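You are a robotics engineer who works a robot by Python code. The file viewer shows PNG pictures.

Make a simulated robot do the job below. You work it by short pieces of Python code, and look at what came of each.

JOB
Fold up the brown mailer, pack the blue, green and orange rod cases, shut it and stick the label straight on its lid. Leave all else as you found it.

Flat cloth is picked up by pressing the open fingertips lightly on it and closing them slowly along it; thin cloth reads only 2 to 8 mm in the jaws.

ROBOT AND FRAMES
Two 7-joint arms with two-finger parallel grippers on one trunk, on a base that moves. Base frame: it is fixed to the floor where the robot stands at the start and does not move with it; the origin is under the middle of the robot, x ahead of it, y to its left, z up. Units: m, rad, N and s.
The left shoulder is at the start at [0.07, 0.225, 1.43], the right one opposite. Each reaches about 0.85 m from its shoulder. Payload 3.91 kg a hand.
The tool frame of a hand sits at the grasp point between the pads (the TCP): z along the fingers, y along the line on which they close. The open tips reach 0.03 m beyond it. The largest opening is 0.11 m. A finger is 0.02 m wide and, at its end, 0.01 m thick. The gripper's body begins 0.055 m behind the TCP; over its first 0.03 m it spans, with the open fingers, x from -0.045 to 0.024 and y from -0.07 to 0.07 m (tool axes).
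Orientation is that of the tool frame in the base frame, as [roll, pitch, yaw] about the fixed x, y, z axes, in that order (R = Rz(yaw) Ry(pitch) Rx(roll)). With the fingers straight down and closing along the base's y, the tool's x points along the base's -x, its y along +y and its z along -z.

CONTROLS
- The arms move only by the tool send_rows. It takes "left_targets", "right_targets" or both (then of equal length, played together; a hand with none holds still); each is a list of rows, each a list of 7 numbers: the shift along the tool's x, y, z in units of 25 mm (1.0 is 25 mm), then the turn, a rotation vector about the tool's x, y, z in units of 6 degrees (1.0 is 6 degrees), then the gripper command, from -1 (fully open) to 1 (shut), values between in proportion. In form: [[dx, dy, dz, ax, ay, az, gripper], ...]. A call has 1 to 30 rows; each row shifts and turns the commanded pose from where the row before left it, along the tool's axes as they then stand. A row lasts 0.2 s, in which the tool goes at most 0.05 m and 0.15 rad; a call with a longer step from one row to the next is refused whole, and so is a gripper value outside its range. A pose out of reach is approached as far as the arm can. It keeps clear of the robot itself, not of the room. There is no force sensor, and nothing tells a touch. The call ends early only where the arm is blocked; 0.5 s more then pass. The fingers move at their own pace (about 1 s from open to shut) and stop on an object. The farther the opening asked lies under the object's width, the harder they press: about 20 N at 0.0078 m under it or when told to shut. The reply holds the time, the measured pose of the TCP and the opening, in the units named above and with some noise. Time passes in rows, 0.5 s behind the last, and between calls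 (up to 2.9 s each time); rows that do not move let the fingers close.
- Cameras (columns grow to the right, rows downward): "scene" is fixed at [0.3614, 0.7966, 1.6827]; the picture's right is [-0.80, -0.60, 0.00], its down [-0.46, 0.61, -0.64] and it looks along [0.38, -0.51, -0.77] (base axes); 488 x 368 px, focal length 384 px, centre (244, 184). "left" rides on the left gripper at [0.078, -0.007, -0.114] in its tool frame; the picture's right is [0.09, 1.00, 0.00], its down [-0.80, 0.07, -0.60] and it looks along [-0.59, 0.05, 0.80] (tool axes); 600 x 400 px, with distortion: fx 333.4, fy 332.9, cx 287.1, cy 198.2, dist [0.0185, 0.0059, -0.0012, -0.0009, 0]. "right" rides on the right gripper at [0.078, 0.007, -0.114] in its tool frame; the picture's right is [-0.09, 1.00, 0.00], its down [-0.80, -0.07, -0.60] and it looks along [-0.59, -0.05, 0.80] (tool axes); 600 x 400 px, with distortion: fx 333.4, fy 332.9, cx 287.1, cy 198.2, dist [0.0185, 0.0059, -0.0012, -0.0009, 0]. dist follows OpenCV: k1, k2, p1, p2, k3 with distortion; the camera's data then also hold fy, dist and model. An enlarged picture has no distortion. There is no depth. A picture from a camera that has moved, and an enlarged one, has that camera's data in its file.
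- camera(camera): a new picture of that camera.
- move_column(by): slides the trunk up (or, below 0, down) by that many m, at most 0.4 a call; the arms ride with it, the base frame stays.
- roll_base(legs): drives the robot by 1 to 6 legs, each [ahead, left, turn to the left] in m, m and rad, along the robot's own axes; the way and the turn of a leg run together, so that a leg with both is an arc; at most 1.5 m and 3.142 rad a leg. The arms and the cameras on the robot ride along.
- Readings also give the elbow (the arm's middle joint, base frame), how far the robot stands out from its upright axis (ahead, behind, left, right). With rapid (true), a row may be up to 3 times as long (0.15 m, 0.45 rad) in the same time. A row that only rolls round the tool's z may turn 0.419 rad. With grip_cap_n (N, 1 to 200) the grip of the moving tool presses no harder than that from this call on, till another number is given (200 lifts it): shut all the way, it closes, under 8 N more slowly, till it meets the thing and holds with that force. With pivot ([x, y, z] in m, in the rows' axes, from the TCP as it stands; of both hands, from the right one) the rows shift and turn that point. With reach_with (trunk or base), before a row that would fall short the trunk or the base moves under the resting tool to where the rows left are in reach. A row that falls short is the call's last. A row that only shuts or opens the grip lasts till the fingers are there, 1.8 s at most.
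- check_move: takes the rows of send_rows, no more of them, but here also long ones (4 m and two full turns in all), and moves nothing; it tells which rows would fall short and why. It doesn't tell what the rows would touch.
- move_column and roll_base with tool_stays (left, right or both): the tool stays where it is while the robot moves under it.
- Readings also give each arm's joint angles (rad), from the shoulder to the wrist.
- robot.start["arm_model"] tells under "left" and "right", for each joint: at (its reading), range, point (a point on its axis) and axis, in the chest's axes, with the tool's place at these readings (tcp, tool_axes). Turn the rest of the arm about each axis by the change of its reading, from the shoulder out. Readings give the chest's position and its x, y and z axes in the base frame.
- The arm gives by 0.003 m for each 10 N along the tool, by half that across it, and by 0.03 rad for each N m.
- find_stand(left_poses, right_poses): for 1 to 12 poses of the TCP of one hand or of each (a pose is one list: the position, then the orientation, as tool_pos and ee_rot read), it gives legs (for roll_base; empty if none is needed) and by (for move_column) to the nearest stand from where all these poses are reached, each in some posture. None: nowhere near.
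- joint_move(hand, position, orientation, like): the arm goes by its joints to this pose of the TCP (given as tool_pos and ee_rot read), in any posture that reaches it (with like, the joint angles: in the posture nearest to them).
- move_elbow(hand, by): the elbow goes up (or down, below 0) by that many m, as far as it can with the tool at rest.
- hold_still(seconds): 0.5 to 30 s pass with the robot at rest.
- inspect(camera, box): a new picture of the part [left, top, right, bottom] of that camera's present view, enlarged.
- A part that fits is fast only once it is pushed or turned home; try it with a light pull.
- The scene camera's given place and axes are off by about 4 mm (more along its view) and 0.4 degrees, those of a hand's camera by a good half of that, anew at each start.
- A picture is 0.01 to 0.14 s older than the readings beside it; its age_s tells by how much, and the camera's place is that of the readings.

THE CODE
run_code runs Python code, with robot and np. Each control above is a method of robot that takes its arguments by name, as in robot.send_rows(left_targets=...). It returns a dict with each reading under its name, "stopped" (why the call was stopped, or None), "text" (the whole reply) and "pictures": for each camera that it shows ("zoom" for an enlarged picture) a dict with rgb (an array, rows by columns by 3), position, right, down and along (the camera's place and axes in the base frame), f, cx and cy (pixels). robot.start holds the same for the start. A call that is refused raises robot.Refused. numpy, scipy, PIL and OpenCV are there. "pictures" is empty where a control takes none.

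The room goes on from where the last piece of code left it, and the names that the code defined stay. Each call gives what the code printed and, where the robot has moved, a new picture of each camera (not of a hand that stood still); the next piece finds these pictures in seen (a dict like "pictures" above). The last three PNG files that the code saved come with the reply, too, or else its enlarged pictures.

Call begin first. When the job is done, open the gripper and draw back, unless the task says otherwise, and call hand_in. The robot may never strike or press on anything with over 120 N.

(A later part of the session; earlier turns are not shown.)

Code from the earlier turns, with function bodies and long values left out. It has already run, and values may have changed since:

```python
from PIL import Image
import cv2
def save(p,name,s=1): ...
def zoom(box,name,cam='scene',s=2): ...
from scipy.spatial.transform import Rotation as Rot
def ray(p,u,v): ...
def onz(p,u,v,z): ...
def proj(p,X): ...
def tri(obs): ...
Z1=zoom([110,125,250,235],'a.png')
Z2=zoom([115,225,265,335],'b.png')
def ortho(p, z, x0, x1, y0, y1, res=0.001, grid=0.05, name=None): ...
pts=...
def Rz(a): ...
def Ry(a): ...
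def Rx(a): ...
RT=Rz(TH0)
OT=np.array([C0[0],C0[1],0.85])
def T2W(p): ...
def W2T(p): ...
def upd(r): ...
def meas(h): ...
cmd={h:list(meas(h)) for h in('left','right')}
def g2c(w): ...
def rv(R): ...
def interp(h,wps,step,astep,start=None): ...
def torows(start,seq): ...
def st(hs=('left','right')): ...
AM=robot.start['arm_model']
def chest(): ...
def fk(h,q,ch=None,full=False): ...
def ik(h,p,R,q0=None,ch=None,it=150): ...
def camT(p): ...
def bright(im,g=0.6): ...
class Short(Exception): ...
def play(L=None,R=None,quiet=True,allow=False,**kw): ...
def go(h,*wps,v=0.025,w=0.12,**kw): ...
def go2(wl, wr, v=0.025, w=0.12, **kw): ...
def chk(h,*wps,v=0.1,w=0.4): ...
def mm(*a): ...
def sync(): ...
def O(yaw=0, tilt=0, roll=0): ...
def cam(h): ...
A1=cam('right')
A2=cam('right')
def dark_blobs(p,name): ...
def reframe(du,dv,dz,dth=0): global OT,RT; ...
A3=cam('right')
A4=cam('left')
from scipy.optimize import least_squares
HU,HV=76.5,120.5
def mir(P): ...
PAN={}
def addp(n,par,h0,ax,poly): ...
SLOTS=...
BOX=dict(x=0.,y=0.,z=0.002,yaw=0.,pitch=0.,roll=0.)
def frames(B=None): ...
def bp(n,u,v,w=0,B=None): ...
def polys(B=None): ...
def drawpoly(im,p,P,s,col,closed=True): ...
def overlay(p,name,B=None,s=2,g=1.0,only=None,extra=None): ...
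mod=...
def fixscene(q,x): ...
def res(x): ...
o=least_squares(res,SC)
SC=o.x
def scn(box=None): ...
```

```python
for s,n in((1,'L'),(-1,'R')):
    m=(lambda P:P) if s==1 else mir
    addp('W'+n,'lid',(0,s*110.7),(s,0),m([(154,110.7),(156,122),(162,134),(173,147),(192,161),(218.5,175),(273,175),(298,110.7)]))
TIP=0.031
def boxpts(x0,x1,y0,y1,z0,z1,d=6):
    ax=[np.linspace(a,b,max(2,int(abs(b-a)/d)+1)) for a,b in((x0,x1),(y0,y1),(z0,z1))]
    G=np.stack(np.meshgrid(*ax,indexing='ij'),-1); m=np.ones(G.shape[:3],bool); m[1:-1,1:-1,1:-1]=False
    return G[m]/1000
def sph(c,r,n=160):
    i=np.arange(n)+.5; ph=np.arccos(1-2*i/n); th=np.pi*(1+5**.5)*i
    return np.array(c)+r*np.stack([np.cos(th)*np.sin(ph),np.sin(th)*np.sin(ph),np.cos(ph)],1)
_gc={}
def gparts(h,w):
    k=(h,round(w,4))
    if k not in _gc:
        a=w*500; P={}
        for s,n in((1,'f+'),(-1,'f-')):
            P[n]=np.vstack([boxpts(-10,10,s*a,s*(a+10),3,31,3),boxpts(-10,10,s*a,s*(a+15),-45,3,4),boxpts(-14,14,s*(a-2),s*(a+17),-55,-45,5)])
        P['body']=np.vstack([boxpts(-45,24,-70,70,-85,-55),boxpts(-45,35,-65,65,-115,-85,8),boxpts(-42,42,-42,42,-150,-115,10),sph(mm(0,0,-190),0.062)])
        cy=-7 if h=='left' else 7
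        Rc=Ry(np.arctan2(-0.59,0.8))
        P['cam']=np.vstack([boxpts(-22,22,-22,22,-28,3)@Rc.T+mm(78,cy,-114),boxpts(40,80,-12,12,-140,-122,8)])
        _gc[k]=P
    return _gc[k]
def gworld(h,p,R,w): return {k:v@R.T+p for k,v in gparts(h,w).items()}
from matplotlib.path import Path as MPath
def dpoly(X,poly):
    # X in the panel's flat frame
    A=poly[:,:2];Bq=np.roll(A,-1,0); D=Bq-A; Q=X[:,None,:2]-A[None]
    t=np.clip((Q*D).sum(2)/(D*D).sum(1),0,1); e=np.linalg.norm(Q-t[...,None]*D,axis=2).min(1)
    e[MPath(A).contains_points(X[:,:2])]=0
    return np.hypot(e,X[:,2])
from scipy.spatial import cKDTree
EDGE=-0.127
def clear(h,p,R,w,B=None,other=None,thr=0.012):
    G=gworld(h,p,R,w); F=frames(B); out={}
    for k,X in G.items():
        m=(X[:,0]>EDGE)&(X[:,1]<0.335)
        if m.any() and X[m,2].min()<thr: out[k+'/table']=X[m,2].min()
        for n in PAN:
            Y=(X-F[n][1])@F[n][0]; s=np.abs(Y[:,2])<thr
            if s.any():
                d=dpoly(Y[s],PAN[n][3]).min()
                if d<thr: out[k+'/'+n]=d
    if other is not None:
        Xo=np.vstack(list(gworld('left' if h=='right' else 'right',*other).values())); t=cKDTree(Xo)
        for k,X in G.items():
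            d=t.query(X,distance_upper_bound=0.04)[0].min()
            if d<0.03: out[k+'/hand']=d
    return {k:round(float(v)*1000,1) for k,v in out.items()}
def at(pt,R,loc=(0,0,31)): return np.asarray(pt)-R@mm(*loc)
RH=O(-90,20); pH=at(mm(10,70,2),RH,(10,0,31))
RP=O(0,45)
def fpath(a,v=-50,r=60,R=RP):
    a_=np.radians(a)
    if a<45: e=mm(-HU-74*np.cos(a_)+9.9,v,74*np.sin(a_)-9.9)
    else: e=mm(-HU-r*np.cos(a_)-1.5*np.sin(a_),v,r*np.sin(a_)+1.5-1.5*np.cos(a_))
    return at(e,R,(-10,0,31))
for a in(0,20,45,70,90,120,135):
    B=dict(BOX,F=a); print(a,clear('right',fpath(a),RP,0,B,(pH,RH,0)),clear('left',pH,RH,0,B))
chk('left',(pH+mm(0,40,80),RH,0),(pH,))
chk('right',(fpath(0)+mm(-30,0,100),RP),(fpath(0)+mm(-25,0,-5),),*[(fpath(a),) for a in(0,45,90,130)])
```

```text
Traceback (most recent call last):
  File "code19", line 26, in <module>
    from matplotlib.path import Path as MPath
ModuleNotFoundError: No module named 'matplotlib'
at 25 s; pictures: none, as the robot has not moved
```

```python
def dpoly(X,poly):
    A=poly[:,:2];Bq=np.roll(A,-1,0); D=Bq-A; Q=X[:,None,:2]-A[None]
    t=np.clip((Q*D).sum(2)/(D*D).sum(1),0,1); e=np.linalg.norm(Q-t[...,None]*D,axis=2).min(1)
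    y=X[:,1:2]; cr=((A[:,1]>y)!=(Bq[:,1]>y))&(X[:,0:1]<A[:,0]+D[:,0]*(y-A[:,1])/np.where(D[:,1]==0,1e-12,D[:,1]))
    e[cr.sum(1)%2==1]=0
    return np.hypot(e,X[:,2])
from scipy.spatial import cKDTree
EDGE=-0.127
def clear(h,p,R,w,B=None,other=None,thr=0.012):
    G=gworld(h,p,R,w); F=frames(B); out={}
    for k,X in G.items():
        m=(X[:,0]>EDGE)&(X[:,1]<0.335)
        if m.any() and X[m,2].min()<thr: out[k+'/table']=X[m,2].min()
        for n in PAN:
            Y=(X-F[n][1])@F[n][0]; s=np.abs(Y[:,2])<thr
            if s.any():
                d=dpoly(Y[s],PAN[n][3]).min()
                if d<thr: out[k+'/'+n]=d
    if other is not None:
        Xo=np.vstack(list(gworld('left' if h=='right' else 'right',*other).values())); t=cKDTree(Xo)
        for k,X in G.items():
            d=t.query(X,distance_upper_bound=0.04)[0].min()
            if d<0.03: out[k+'/hand']=d
    o={}
    for k,v in out.items():
        k=k.replace('f+','f').replace('f-','f'); o[k]=min(o.get(k,99),round(float(v)*1000,1))
    return o
def at(pt,R,loc=(0,0,31)): return np.asarray(pt)-R@mm(*loc)
RH=O(-90,20); pH=at(mm(10,70,2),RH,(10,0,31))
RP=O(0,45)
def fpath(a,v=-50,r=60,R=RP):
    a_=np.radians(a)
    if a<45: e=mm(-HU-74*np.cos(a_)+9.9,v,74*np.sin(a_)-9.9)
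    else: e=mm(-HU-r*np.cos(a_)-1.5*np.sin(a_),v,r*np.sin(a_)+1.5-1.5*np.cos(a_))
    return at(e,R,(-10,0,31))
for a in(0,20,45,70,90,120,135):
    B=dict(BOX,F=a); print(a,clear('right',fpath(a),RP,0,B,(pH,RH,0)),clear('left',pH,RH,0,B))
chk('left',(pH+mm(0,40,80),RH,0),(pH,))
chk('right',(fpath(0)+mm(-30,0,100),RP),(fpath(0)+mm(-25,0,-5),),*[(fpath(a),) for a in(0,45,90,130)])
```

```text
0 {'f/F': 1.4} {'f/table': 2.0, 'f/base': 0.0}
20 {'f/F': 1.4} {'f/table': 2.0, 'f/base': 0.0}
45 {'f/F': 1.9} {'f/table': 2.0, 'f/base': 0.0}
70 {'f/F': 1.7} {'f/table': 2.0, 'f/base': 0.0}
90 {'f/F': 1.5} {'f/table': 2.0, 'f/base': 0.0}
120 {'f/F': 1.3} {'f/table': 2.0, 'f/base': 0.0}
135 {'f/F': 1.1} {'f/table': 2.0, 'f/base': 0.0}
left 5 left hand would fall short: row 3, 4, 5 (row 3: the arm would meet the robot's body; short by 0.032 m and 0.332 rad; another posture of the arm reaches the last pose; with reach_with the robot looks for a place from which the rows are in reach)
right 9 every row is in reach
at 25 s; pictures: scene
```

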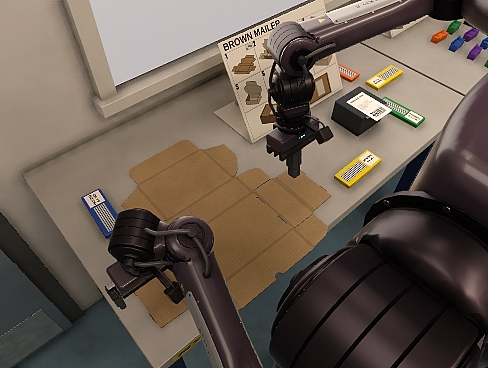

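```python
rs=np.random.RandomState(0)
def ikfix(h,p,R,j,val,q0,ch):
    rng=np.array(AM[h]['range']); q=q0.copy(); q[j]=val
    for k in range(40):
        pp,RR,P,A=fk(h,q,ch,True)
        e=np.r_[p-pp,0.25*cv2.Rodrigues(R@RR.T)[0].ravel()]
        if np.linalg.norm(e)<3e-4: break
        J=np.vstack([np.cross(A,pp-P).T,0.25*A.T]); J[:,j]=0
        dq=J.T@np.linalg.solve(J@J.T+1e-4*np.eye(6),e); n=np.abs(dq).max()
        if n>0.5: dq*=0.5/n
        q=np.clip(q+dq,rng[:,0],rng[:,1])
    return q,np.linalg.norm(e),P
def postures(h,p,R,ch=None,show=True):
    ch=ch or chest(); rng=np.array(AM[h]['range']); out=[]
    for val in np.arange(-0.3,2.0,0.25):
        for t in range(8):
            q0=rs.uniform(rng[:,0],rng[:,1])*0.7; q0[3]=1.3
            q,e,P=ikfix(h,p,R,1,val,q0,ch)
            if e<1e-3 and not any(np.abs(q-o[0]).max()<0.1 for o in out): out.append((q,P))
    if show:
        for q,P in out: print(np.round(q,2),'elbow',np.round(P[3]*1000),'j5',np.round(P[4]*1000))
    return out
print(chest()[0]); postures('left',pH+mm(0,40,80),RH);print(); postures('left',pH,RH);print(); postures('right',fpath(0),RP);print(); postures('right',fpath(120),RP);
```

```text
[-0.4598 -0.007   0.5693]
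[ 0.1  -0.3   0.08  1.59  0.36 -1.7  -1.97] elbow [-344.  129.  286.] j5 [-59. 146. 294.]
[ 0.51  0.45 -0.56  1.38 -1.47 -0.63  0.33] elbow [-243.  337.  337.] j5 [ 24. 236. 336.]
[ 1.24  0.7  -1.78  1.53 -0.88  0.01  0.78] elbow [-163.  393.  486.] j5 [  9. 201. 364.]
[ 0.96  0.7  -1.37  1.48 -1.09 -0.15  0.62] elbow [-190.  393.  435.] j5 [ 16. 210. 360.]

[ 0.11 -0.3   0.17  1.33 -0.26 -1.44 -1.45] elbow [-341.  131.  286.] j5 [-64. 148. 219.]
[ 0.23 -0.05  0.03  1.17 -1.08 -1.24 -0.53] elbow [-304.  202.  282.] j5 [-26. 202. 215.]
[ 0.37  0.2  -0.37  1.13 -1.21 -0.88 -0.1 ] elbow [-268.  268.  300.] j5 [  4. 207. 238.]
[ 0.67  0.45 -1.05  1.18 -1.08 -0.39  0.3 ] elbow [-211.  330.  357.] j5 [ 18. 185. 269.]
[ 1.23  0.45 -2.06  1.29 -0.61  0.09  0.87] elbow [-132.  329.  467.] j5 [  5. 158. 285.]

[-0.77 -0.3  -0.34  1.65  0.35 -0.09 -0.33] elbow [-577. -138.  351.] j5 [-361.  -48.  187.]
[-0.64 -0.05 -0.59  1.63  0.6  -0.19 -0.09] elbow [-560. -207.  320.] j5 [-366.  -49.  181.]
[ 1.   -0.05 -2.48  1.58 -0.91 -1.36 -2.89] elbow [-151. -208.  394.] j5 [-265.  -31.  201.]
[ 0.84  0.2  -2.53  1.6   0.8  -1.38  1.72] elbow [-184. -283.  359.] j5 [-307. -123.  157.]
[-0.42  0.2  -0.93  1.59  0.86 -0.37  0.19] elbow [-504. -277.  293.] j5 [-372.  -55.  170.]

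[-0.57 -0.3  -0.41  1.76  0.5  -0.37 -0.4 ] elbow [-533. -137.  321.] j5 [-278.  -39.  235.]
[-0.44 -0.05 -0.62  1.74  0.68 -0.48 -0.17] elbow [-508. -206.  292.] j5 [-282.  -44.  227.]
[-0.24  0.2  -0.9   1.72  0.85 -0.64  0.1 ] elbow [-452. -277.  278.] j5 [-285.  -54.  215.]
[ 0.24  0.45 -1.49  1.7   1.   -0.95  0.58] elbow [-327. -346.  299.] j5 [-278.  -84.  198.]
at 25 s; pictures: none, as the robot has not moved
```

```python
def jm(h,p,R,like=None):
    kw={} if like is None else {'like':[float(x) for x in like]}
    r=upd(robot.joint_move(hand=h,position=[float(x) for x in T2W(p)],orientation=[float(x) for x in Rot.from_matrix(RT@R).as_euler('xyz')],**kw))
    if r['stopped']: print('!!',r['stopped'])
    m=meas(h)
    cmd[h]=[np.array(p,float),R.copy()] if np.linalg.norm(m[0]-p)<0.005 else list(m)
    return r
go('right',(mm(-120,-170,190),O(0,20)))
jm('left',pH+mm(0,90,120),RH,[0.96,0.7,-1.37,1.48,-1.09,-0.15,0.62]); st()
go('left',(pH+mm(0,0,20),RH,0.0))
go('right',(fpath(0)+mm(-40,0,100),RP),(fpath(0)+mm(-25,0,-3),)); st()
overlay(cam('left'),'a.png',g=0.7);overlay(cam('right'),'b.png')
```

```text
left p [  9.2 161.4 154.5] err [-0.8  0.2 -0.1] rot err [ 0.   0.2 -0.2] open 0.11 q [ 0.95  0.83 -1.23  1.57 -1.22 -0.12  0.59]
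right p [-118.4 -169.9  189.2] err [ 1.6  0.1 -0.8] rot err [ 0.  -0.2  0.3] open 0.0 q [ 1.44  0.86 -2.    2.3  -1.12 -0.75  2.89]
left p [11.6 72.5 54.5] err [ 1.6  1.3 -0.1] rot err [-0.1  0.1  0. ] open 0.0 q [ 0.87  0.53 -1.36  1.28 -1.   -0.22  0.52]
right p [-195.6  -51.2    0.8] err [-1.  -1.2 -1.1] rot err [-0.1  0.1  0.5] open 0.0 q [ 0.96  0.07 -2.5   1.66 -0.42 -1.47  2.9 ]
at 37 s; pictures: scene, right, left, a.png, b.png
```

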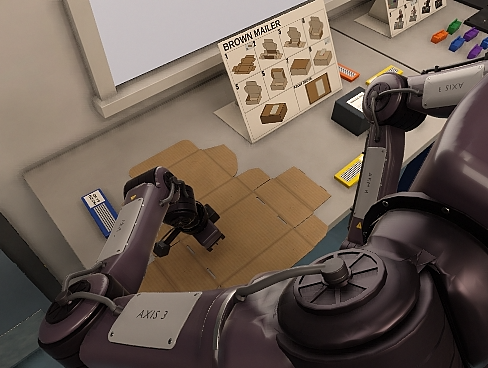

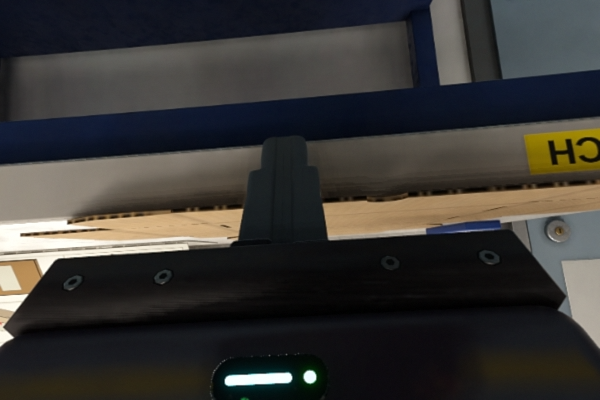

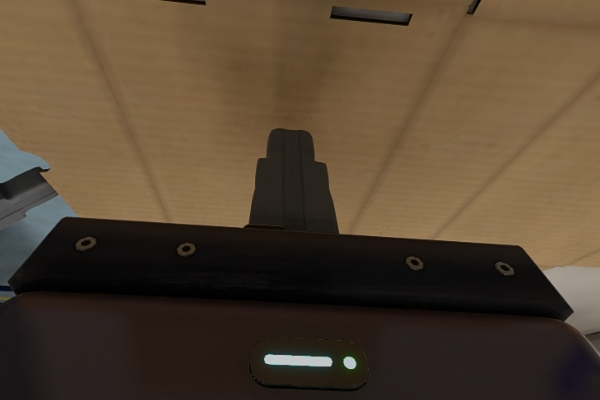

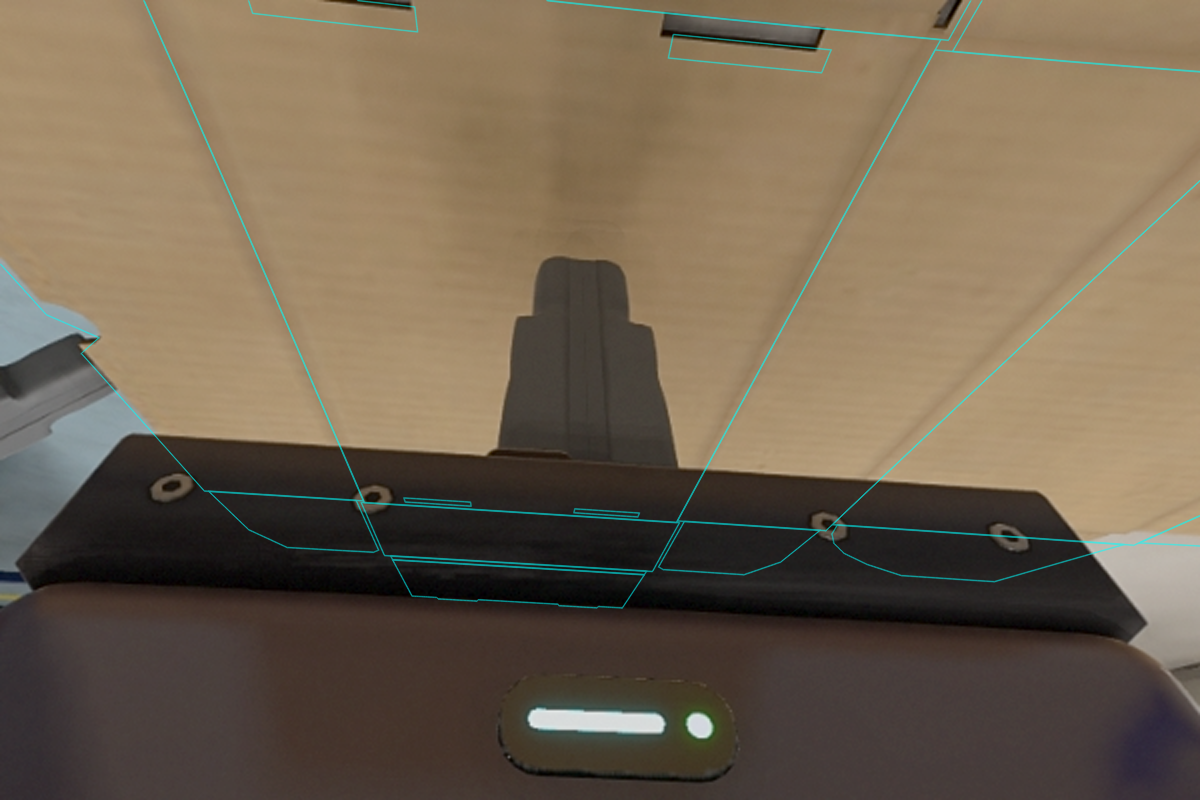

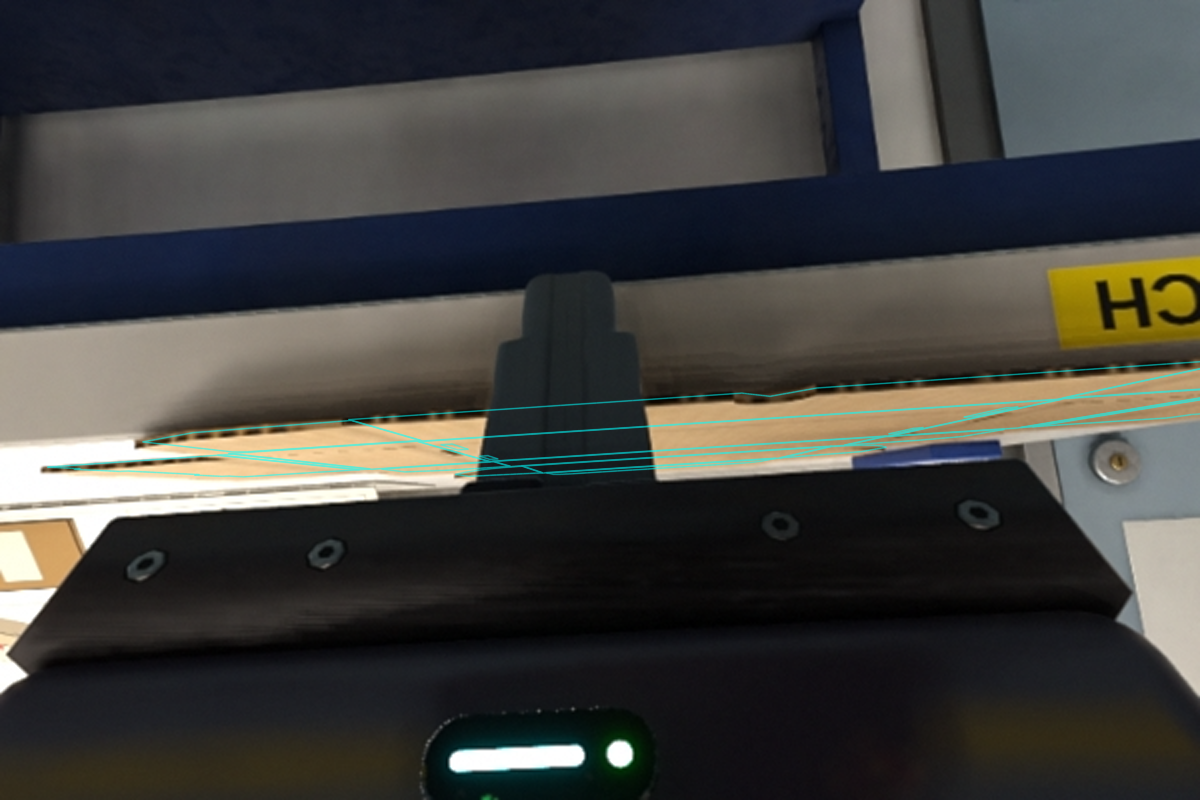

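```python
def press(h,p,R,over=2.5,start=5,maxd=8,step=1.5):
    go(h,(p+mm(0,0,start),R),v=0.015); d=start
    while d>-maxd:
        d-=step; go(h,(p+mm(0,0,d),)); e=(meas(h)[0]-cmd[h][0])[2]*1000
        if e>over: break
    print(h,'press: cmd',round(d,1),'meas',round((meas(h)[0]-p)[2]*1000,1))
press('left',pH,RH,over=3)
go('right',(fpath(0)+mm(0,0,-3),),v=0.012)
go('right',*[(fpath(a),) for a in range(0,91,6)]); st()
overlay(cam('left'),'a.png',dict(BOX,F=90),g=0.7)
go('right',(fpath(90)+mm(-20,0,-5),),(fpath(90)+mm(-80,0,0),),v=0.015)
overlay(cam('left'),'b.png',dict(BOX,F=60),g=0.7)
```

```text
left press: cmd -4.0 meas -0.4
left p [12.1 69.7 33.9] err [ 2.1 -1.5  3.3] rot err [-0.5 -0.3  0.1] open 0.0 q [ 0.84  0.5  -1.37  1.21 -0.95 -0.2   0.48]
right p [-107.1  -51.    77.1] err [-0.1 -1.   0.8] rot err [-0.1  0.3  0.4] open 0.0 q [ 1.13  0.32 -2.28  1.86 -0.33 -1.38  2.55]
at 47 s; pictures: scene, right, left, a.png, b.png
```

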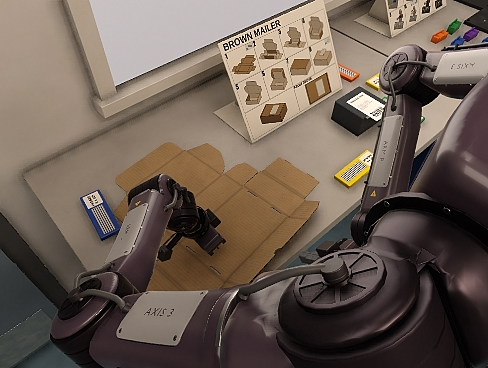

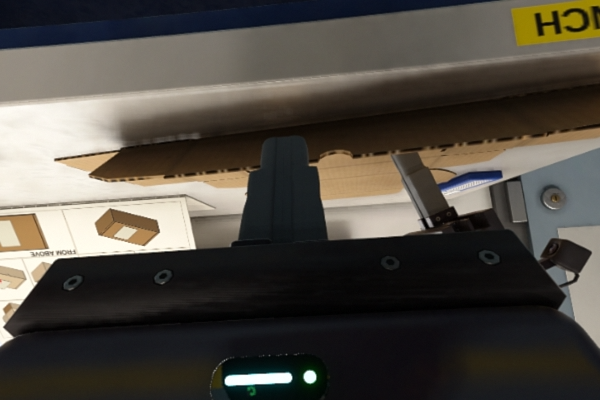

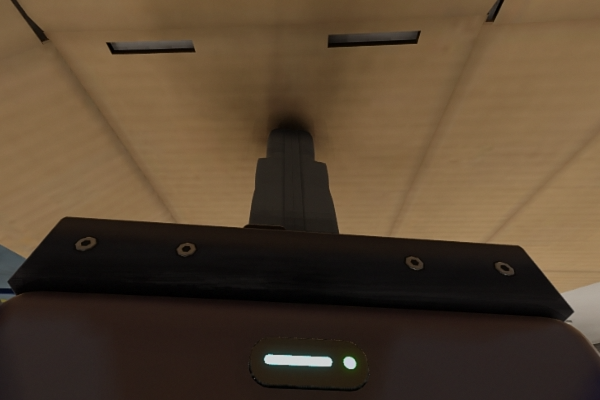

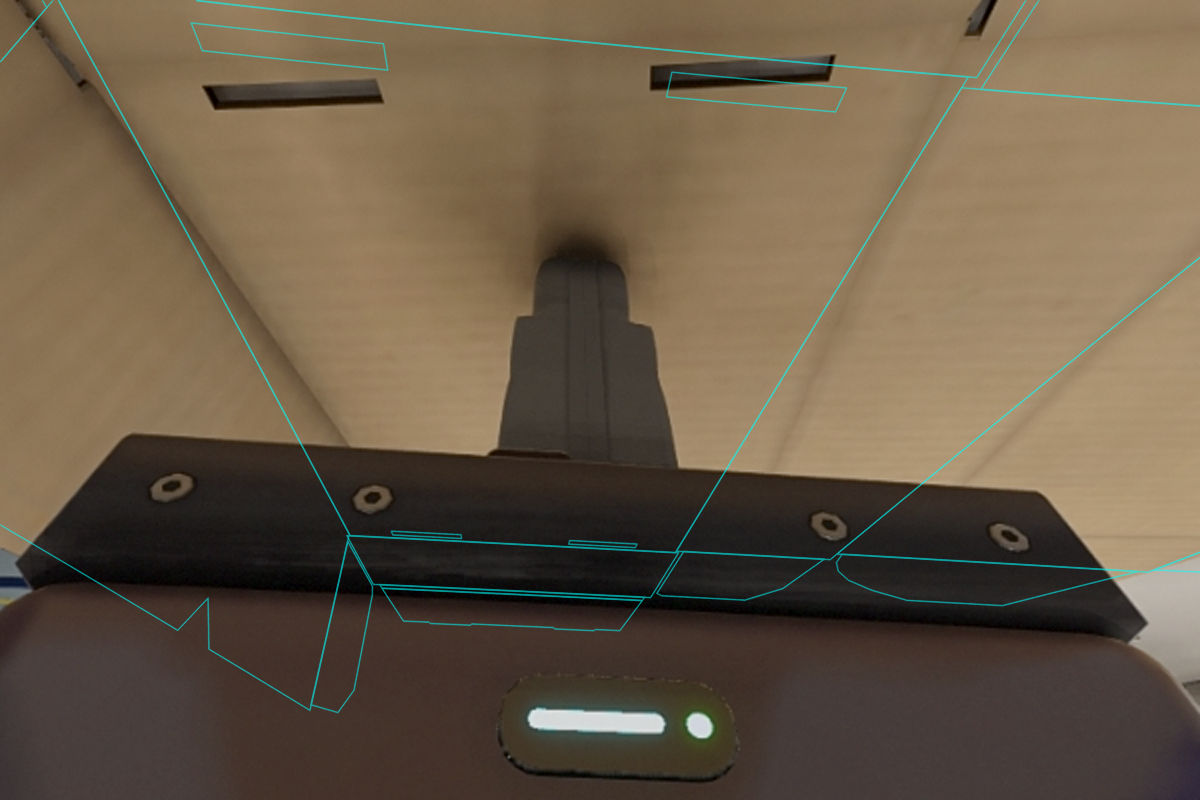

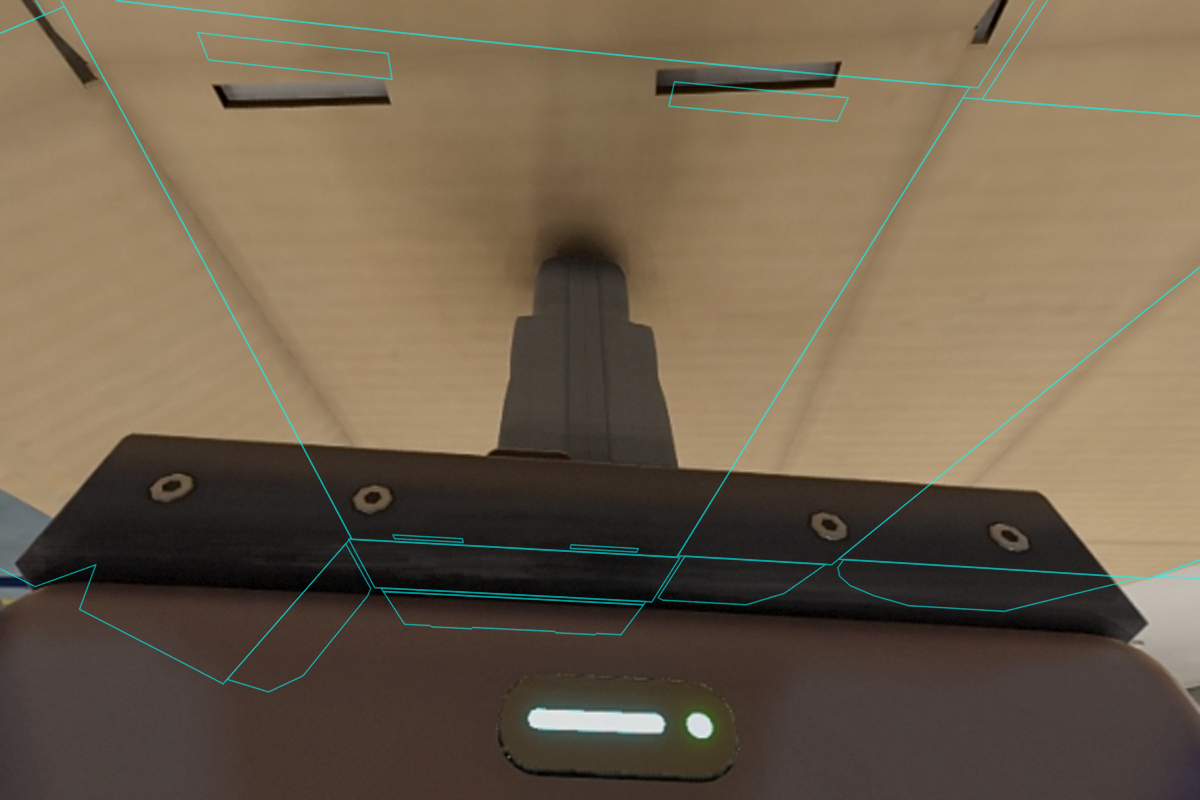

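```python
Sa=scn([190,135,340,285]); save(Sa,'a.png',2)
Ra=cam('right'); save(Ra,'b.png',2)
La=cam('left')
```

```text
at 47 s; pictures: a.png, b.png
```

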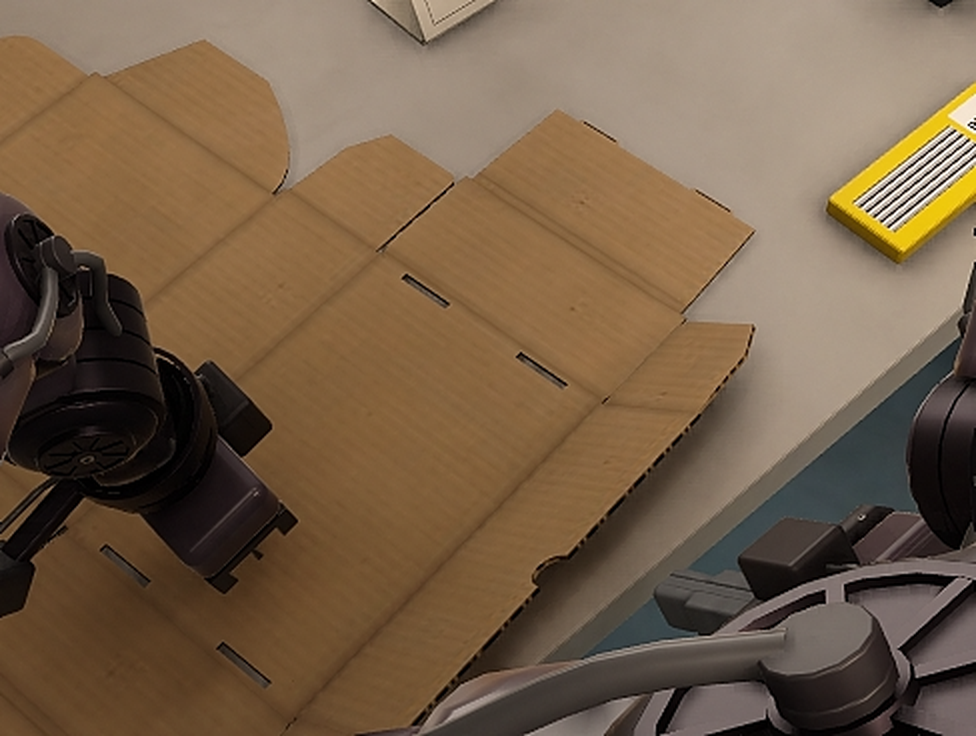

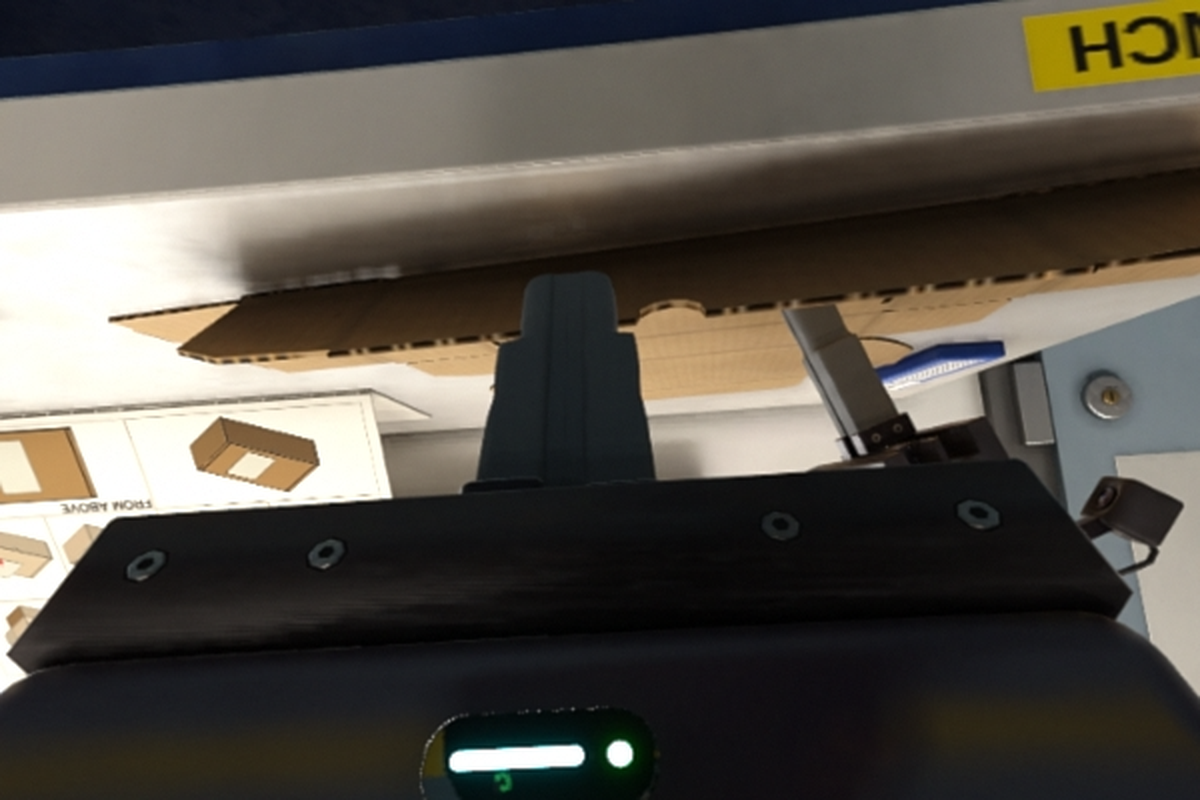

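```python
def fit(obs,keys,B=None,s=2,apply=True):
    B=dict(B or BOX); sc=np.array([0.001 if k in'xyz' else 1. for k in keys])
    def f(x):
        b=dict(B); b.update({k:float(v) for k,v in zip(keys,x*sc)}); F=frames(b); e=[]
        for p,n,(u,v),(a,c) in obs:
            X=F[n][0]@mm(u,v,0)+F[n][1]; d=np.linalg.norm(X-p['position'])
            e+=list((proj(p,X)[0]-np.array([a,c])/s)*d/p['f']*1000)
        return np.array(e)
    o=least_squares(f,np.array([B[k] for k in keys])/sc,diff_step=None,loss='soft_l1',f_scale=2)
    B.update({k:float(v) for k,v in zip(keys,o.x*sc)})
    print({k:round(float(v),1) for k,v in zip(keys,o.x)},'res mm',np.round(np.linalg.norm(o.fun.reshape(-1,2),axis=1),1))
    if apply: BOX.update(B)
    return B
BOX['F']=30
fit([(Sa,'IR',(71.3,-271.7),(558,110)),(Sa,'IR',(-71.3,-271.7),(755,233)),(Sa,'WR',(273,-175),(204,40)),(Sa,'lid',(303,-110.7),(94,72)),(Sa,'base',(-56.5,112),(271,682)),(Sa,'base',(56.5,112),(108,544)),
(Sa,'EFR',(-131.5,-190.3),(751,324)),(Sa,'EFR',(-145,-166),(747,356)),(Sa,'F',(-150.5,-118.5),(699,413)),(Ra,'F',(-150.5,-118.5),(329,354))],['x','y','yaw','F','EFR'])
overlay(Sa,'a.png')
```

```text
{'x': 15.8, 'y': -4.0, 'yaw': 8.0, 'F': 38.7, 'EFR': 0.6} res mm [1.  0.8 0.1 0.6 0.3 0.9 1.3 1.1 0.8 0.6]
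at 47 s; pictures: a.png
```

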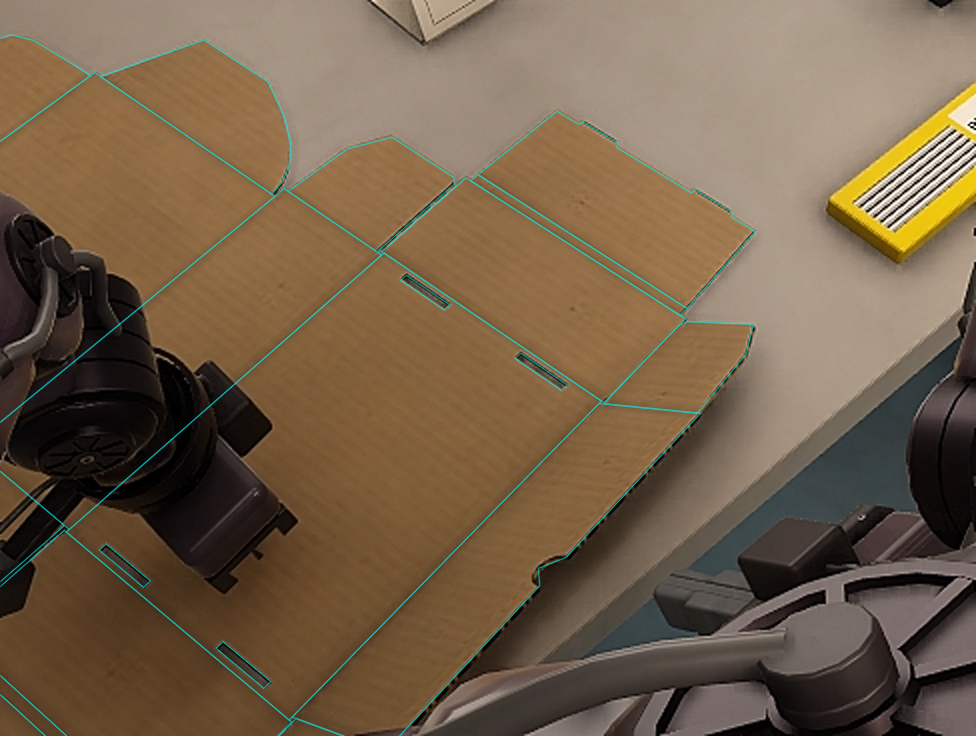

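```python
def BR(): return Rz(np.radians(BOX['yaw']))
def B2T(p): return BR()@np.asarray(p)+np.array([BOX['x'],BOX['y'],0])
go('left',(cmd['left'][0]+mm(0,0,30),))
RH=BR()@O(180,0); pH=at(B2T(mm(30,0,2.5)),RH)
chk('left',(pH+mm(0,0,30),RH,0.11),(pH,))
go('left',(pH+mm(0,0,30),RH,0.11)); press('left',pH,RH,over=3.5); st(['left'])
dz=cmd['left'][0][2]-pH[2]
def drag(h,x,y,yaw,v=0.008,w=0.03):
    p,R=cmd[h]; c=np.array([BOX['x'],BOX['y'],0]); dR=Rz(np.radians(yaw-BOX['yaw']))
    go(h,(np.array([x/1000,y/1000,0])+dR@(p-c),dR@R),v=v,w=w); BOX.update(x=x/1000,y=y/1000,yaw=yaw)
drag('left',-10,0,0); st()
overlay(scn([110,135,340,310]),'a.png'); overlay(cam('left'),'b.png',g=0.7)
```

```text
left 5 every row is in reach
left press: cmd -5.5 meas -0.9
left p [46.   0.7 32.6] err [0.5 0.6 4.6] rot err [0.  0.2 0.1] open 0.1094 q [ 1.13 -0.05 -1.86  0.71 -1.07 -0.1  -0.63]
left p [21.7 -1.5 32.3] err [ 1.7 -1.5  4.3] rot err [-0.  -0.3  0.2] open 0.1093 q [ 1.14  0.02 -1.88  0.91 -1.05 -0.16 -0.65]
right p [-187.6  -51.2   75.9] err [-0.6 -1.2 -0.4] rot err [-0.1  0.1  0.4] open 0.0 q [ 1.04  0.25 -2.38  1.94 -0.26 -1.58  2.6 ]
at 57 s; pictures: scene, left, a.png, b.png
```

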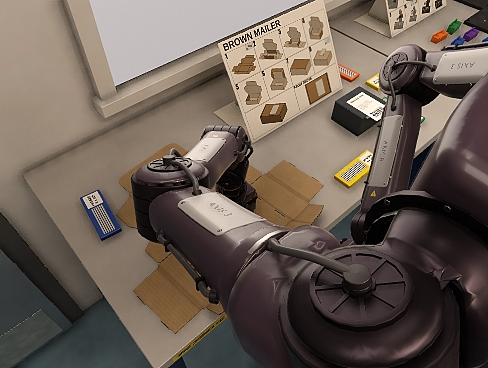

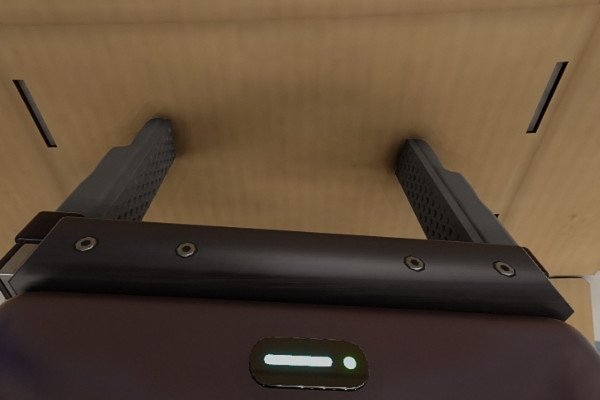

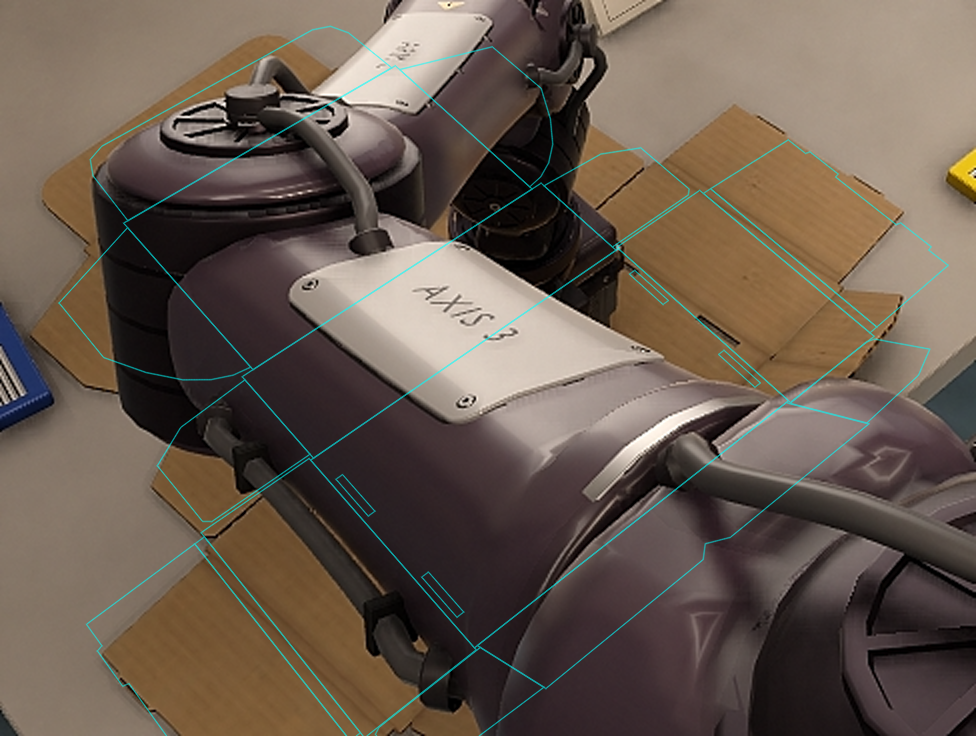

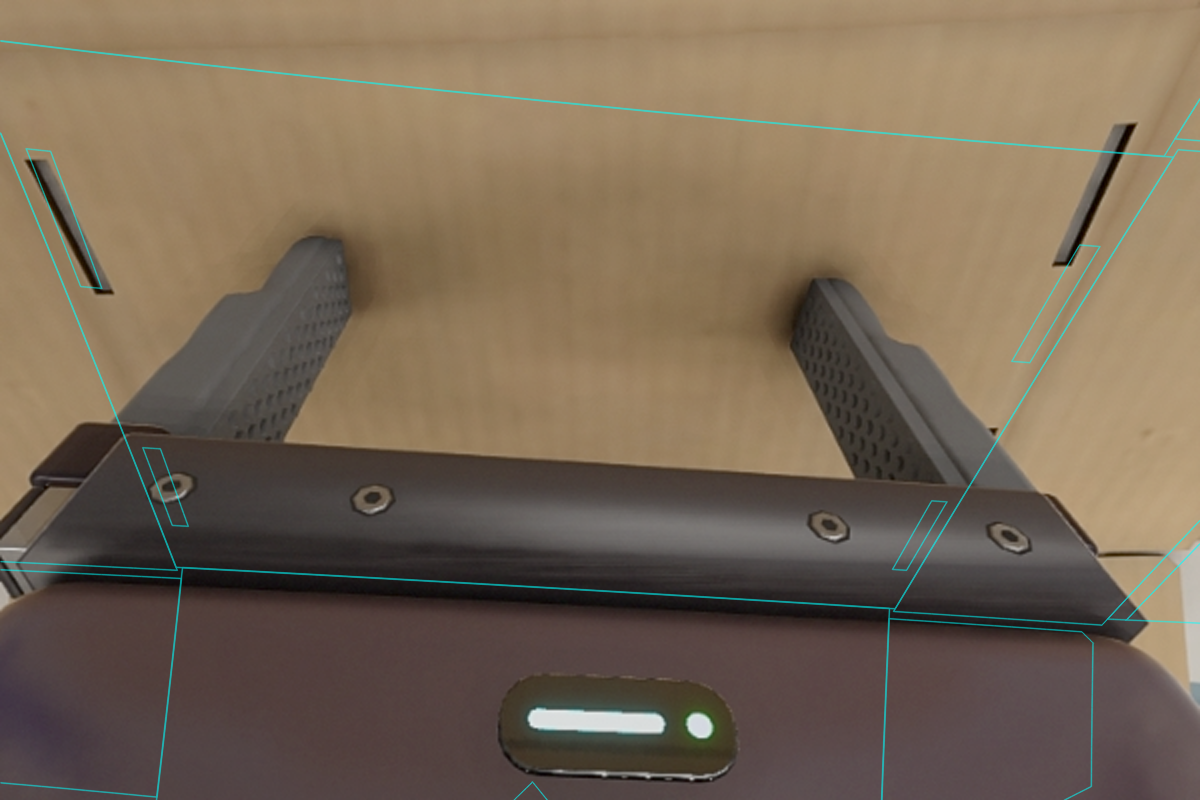

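```python
BOX.update(x=0.0158,y=-0.004,yaw=8.0)
RPb=BR()@RP
def fp(a,v=-25,r=58): return B2T(fpath(a,v,r))
oth=(*cmd['left'],0.11)
for a in(35,45,90,125,135): print(a,clear('right',fp(a),RPb,0,dict(BOX,F=max(a,39)),oth))
go('right',(fp(25)+mm(-40,0,0),RPb),(fp(25),),v=0.02)
go('right',*[(fp(a),) for a in range(30,126,5)]); st()
Ra=cam('right'); overlay(Ra,'a.png',dict(BOX,F=125))
go('right',*[(fp(a),) for a in range(120,70,-8)],(fp(75)+mm(-50,0,30),))
Ra=cam('right'); overlay(Ra,'b.png',dict(BOX,F=90))
Sa=scn([220,140,340,260]); overlay(Sa,'c.png',dict(BOX,F=90))
```

```text
35 {'f/F': 6.6}
45 {'f/F': 1.9}
90 {'f/F': 1.5}
125 {'f/F': 1.2, 'f/hand': 21.8}
135 {'f/F': 1.1, 'f/hand': 20.5, 'body/hand': 24.1}
left p [21.5 -1.3 32.2] err [ 1.5 -1.3  4.2] rot err [-0.  -0.3  0.1] open 0.1093 q [ 1.14  0.03 -1.88  0.91 -1.06 -0.16 -0.65]
right p [-57.2 -39.8  66.4] err [-3.7 -0.8  1.7] rot err [0.1 0.  0.3] open 0.0 q [ 1.25  0.25 -2.4   1.75 -0.17 -1.16  2.43]
at 67 s; pictures: scene, right, a.png, b.png, c.png
```

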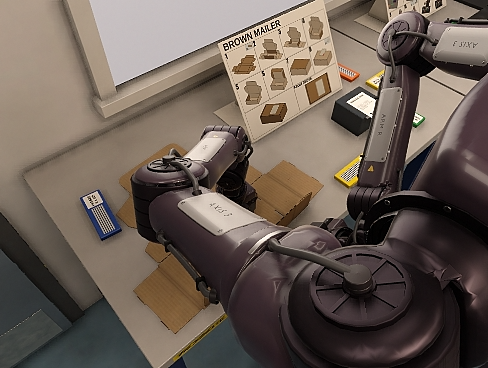

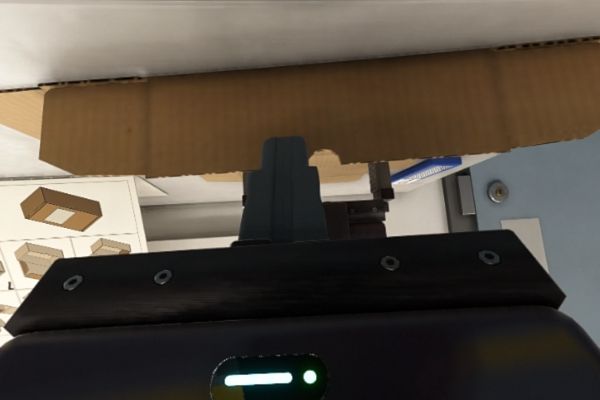

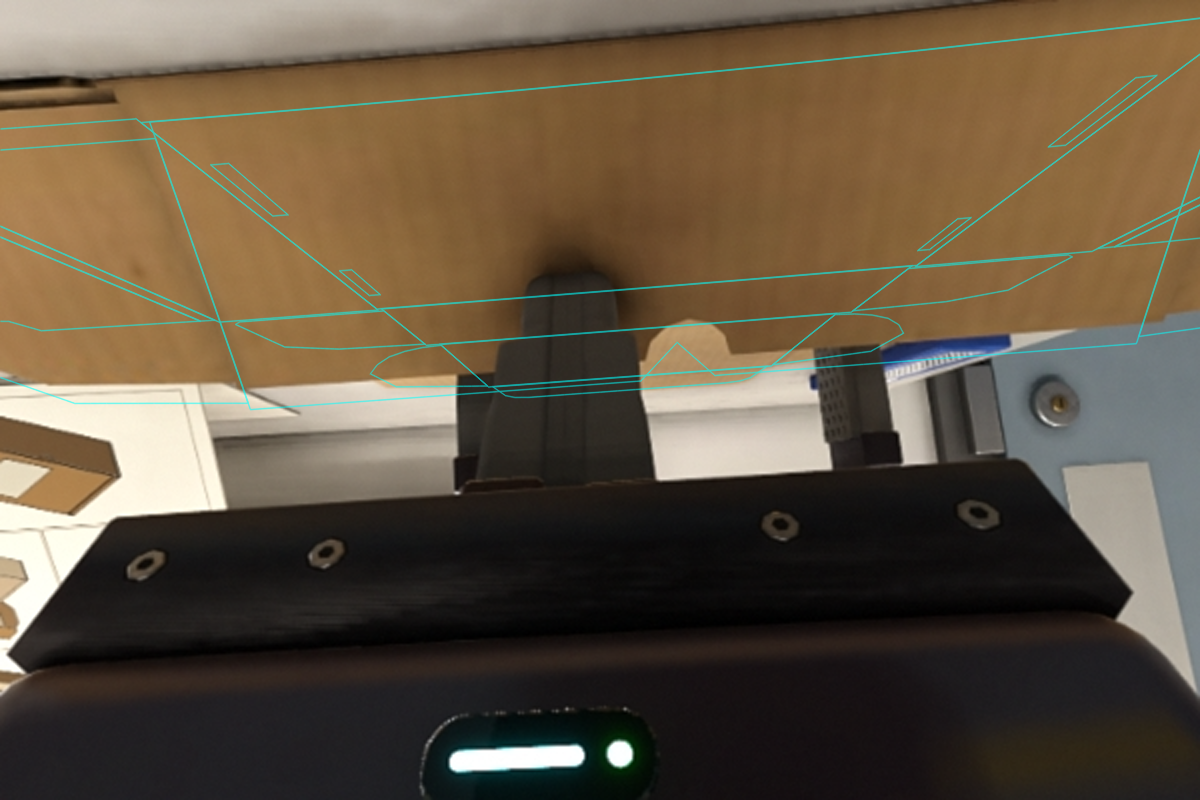

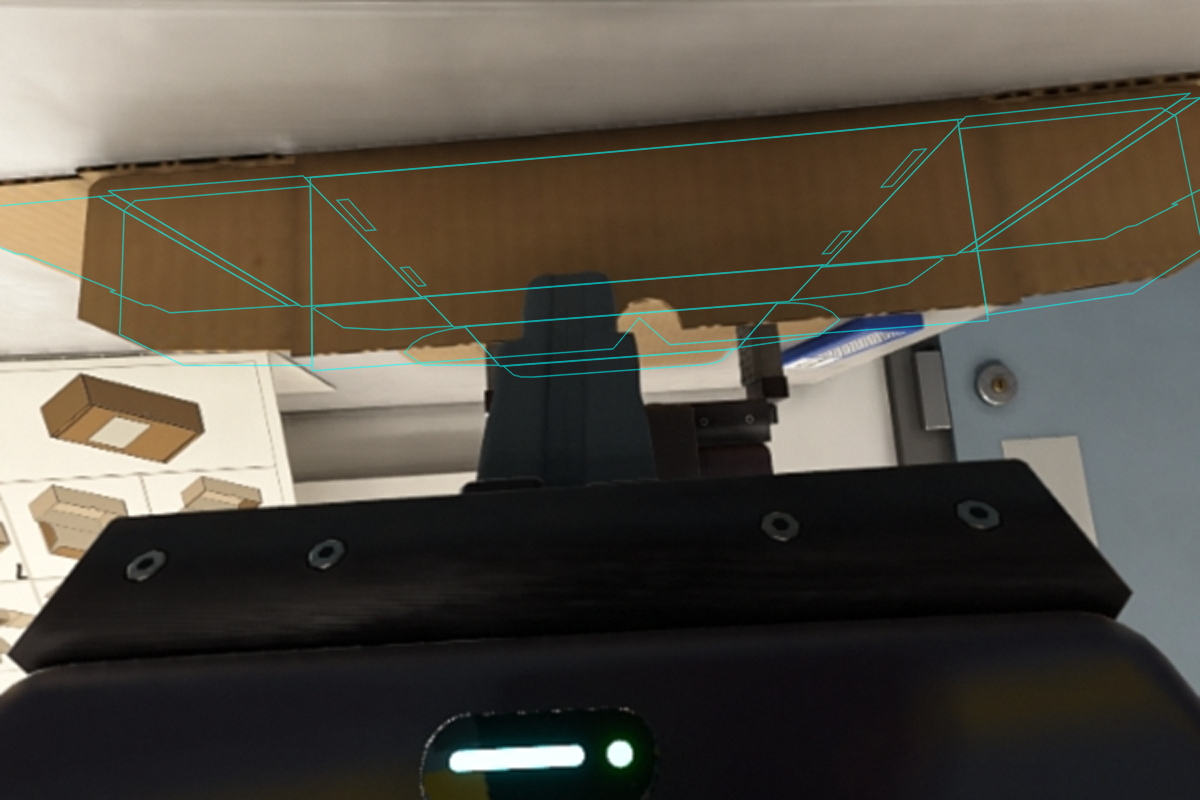

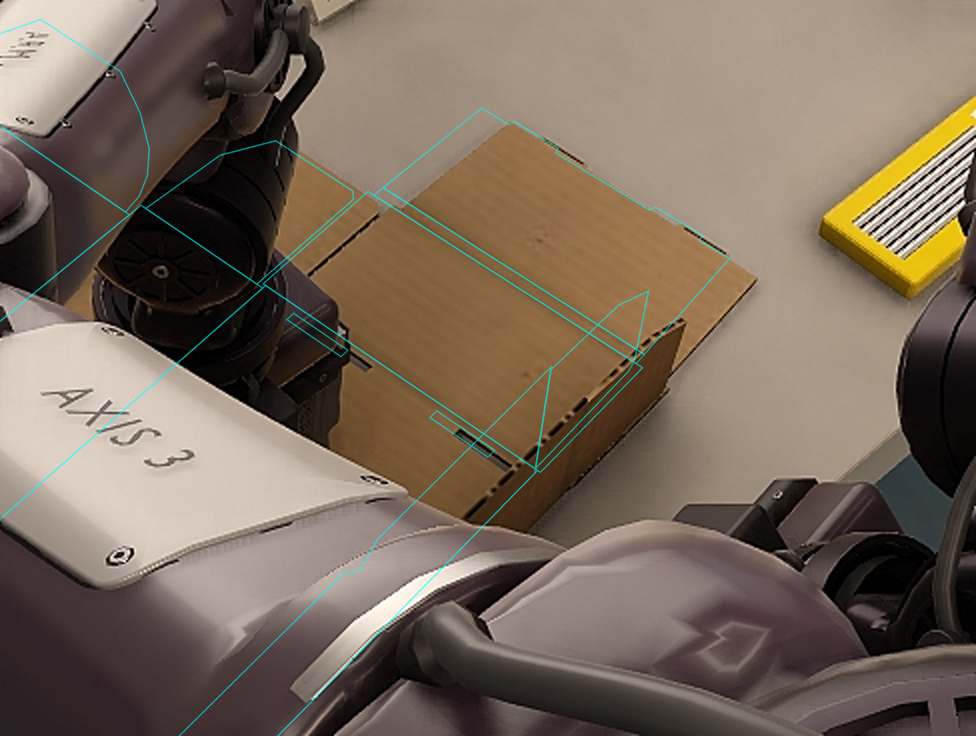

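```python
BOX['F']=80
fit([(Sa,'IR',(71.3,-271.7),(511,123)),(Sa,'IR',(-71.3,-271.7),(757,279)),(Sa,'base',(-25,-112),(454,436)),(Sa,'EFR',(-131.5,-190.3),(684,319)),
(Ra,'F',(-150.5,-118.5),(291,354)),(Ra,'F',(-150.5,118.5),(1021,301)),(Ra,'EFR',(-131.5,-190.3),(78,318)),(Ra,'SR',(-78,-194.5),(78,174))],['x','y','yaw','F','EFR'])
overlay(Ra,'a.png');overlay(Sa,'b.png');overlay(cam('left'),'c.png',g=0.7)
```

```text
{'x': 4.6, 'y': -5.7, 'yaw': 7.0, 'F': 84.1, 'EFR': 0.8} res mm [0.2 0.6 0.5 1.1 1.7 1.8 0.7 1.5]
at 67 s; pictures: a.png, b.png, c.png
```

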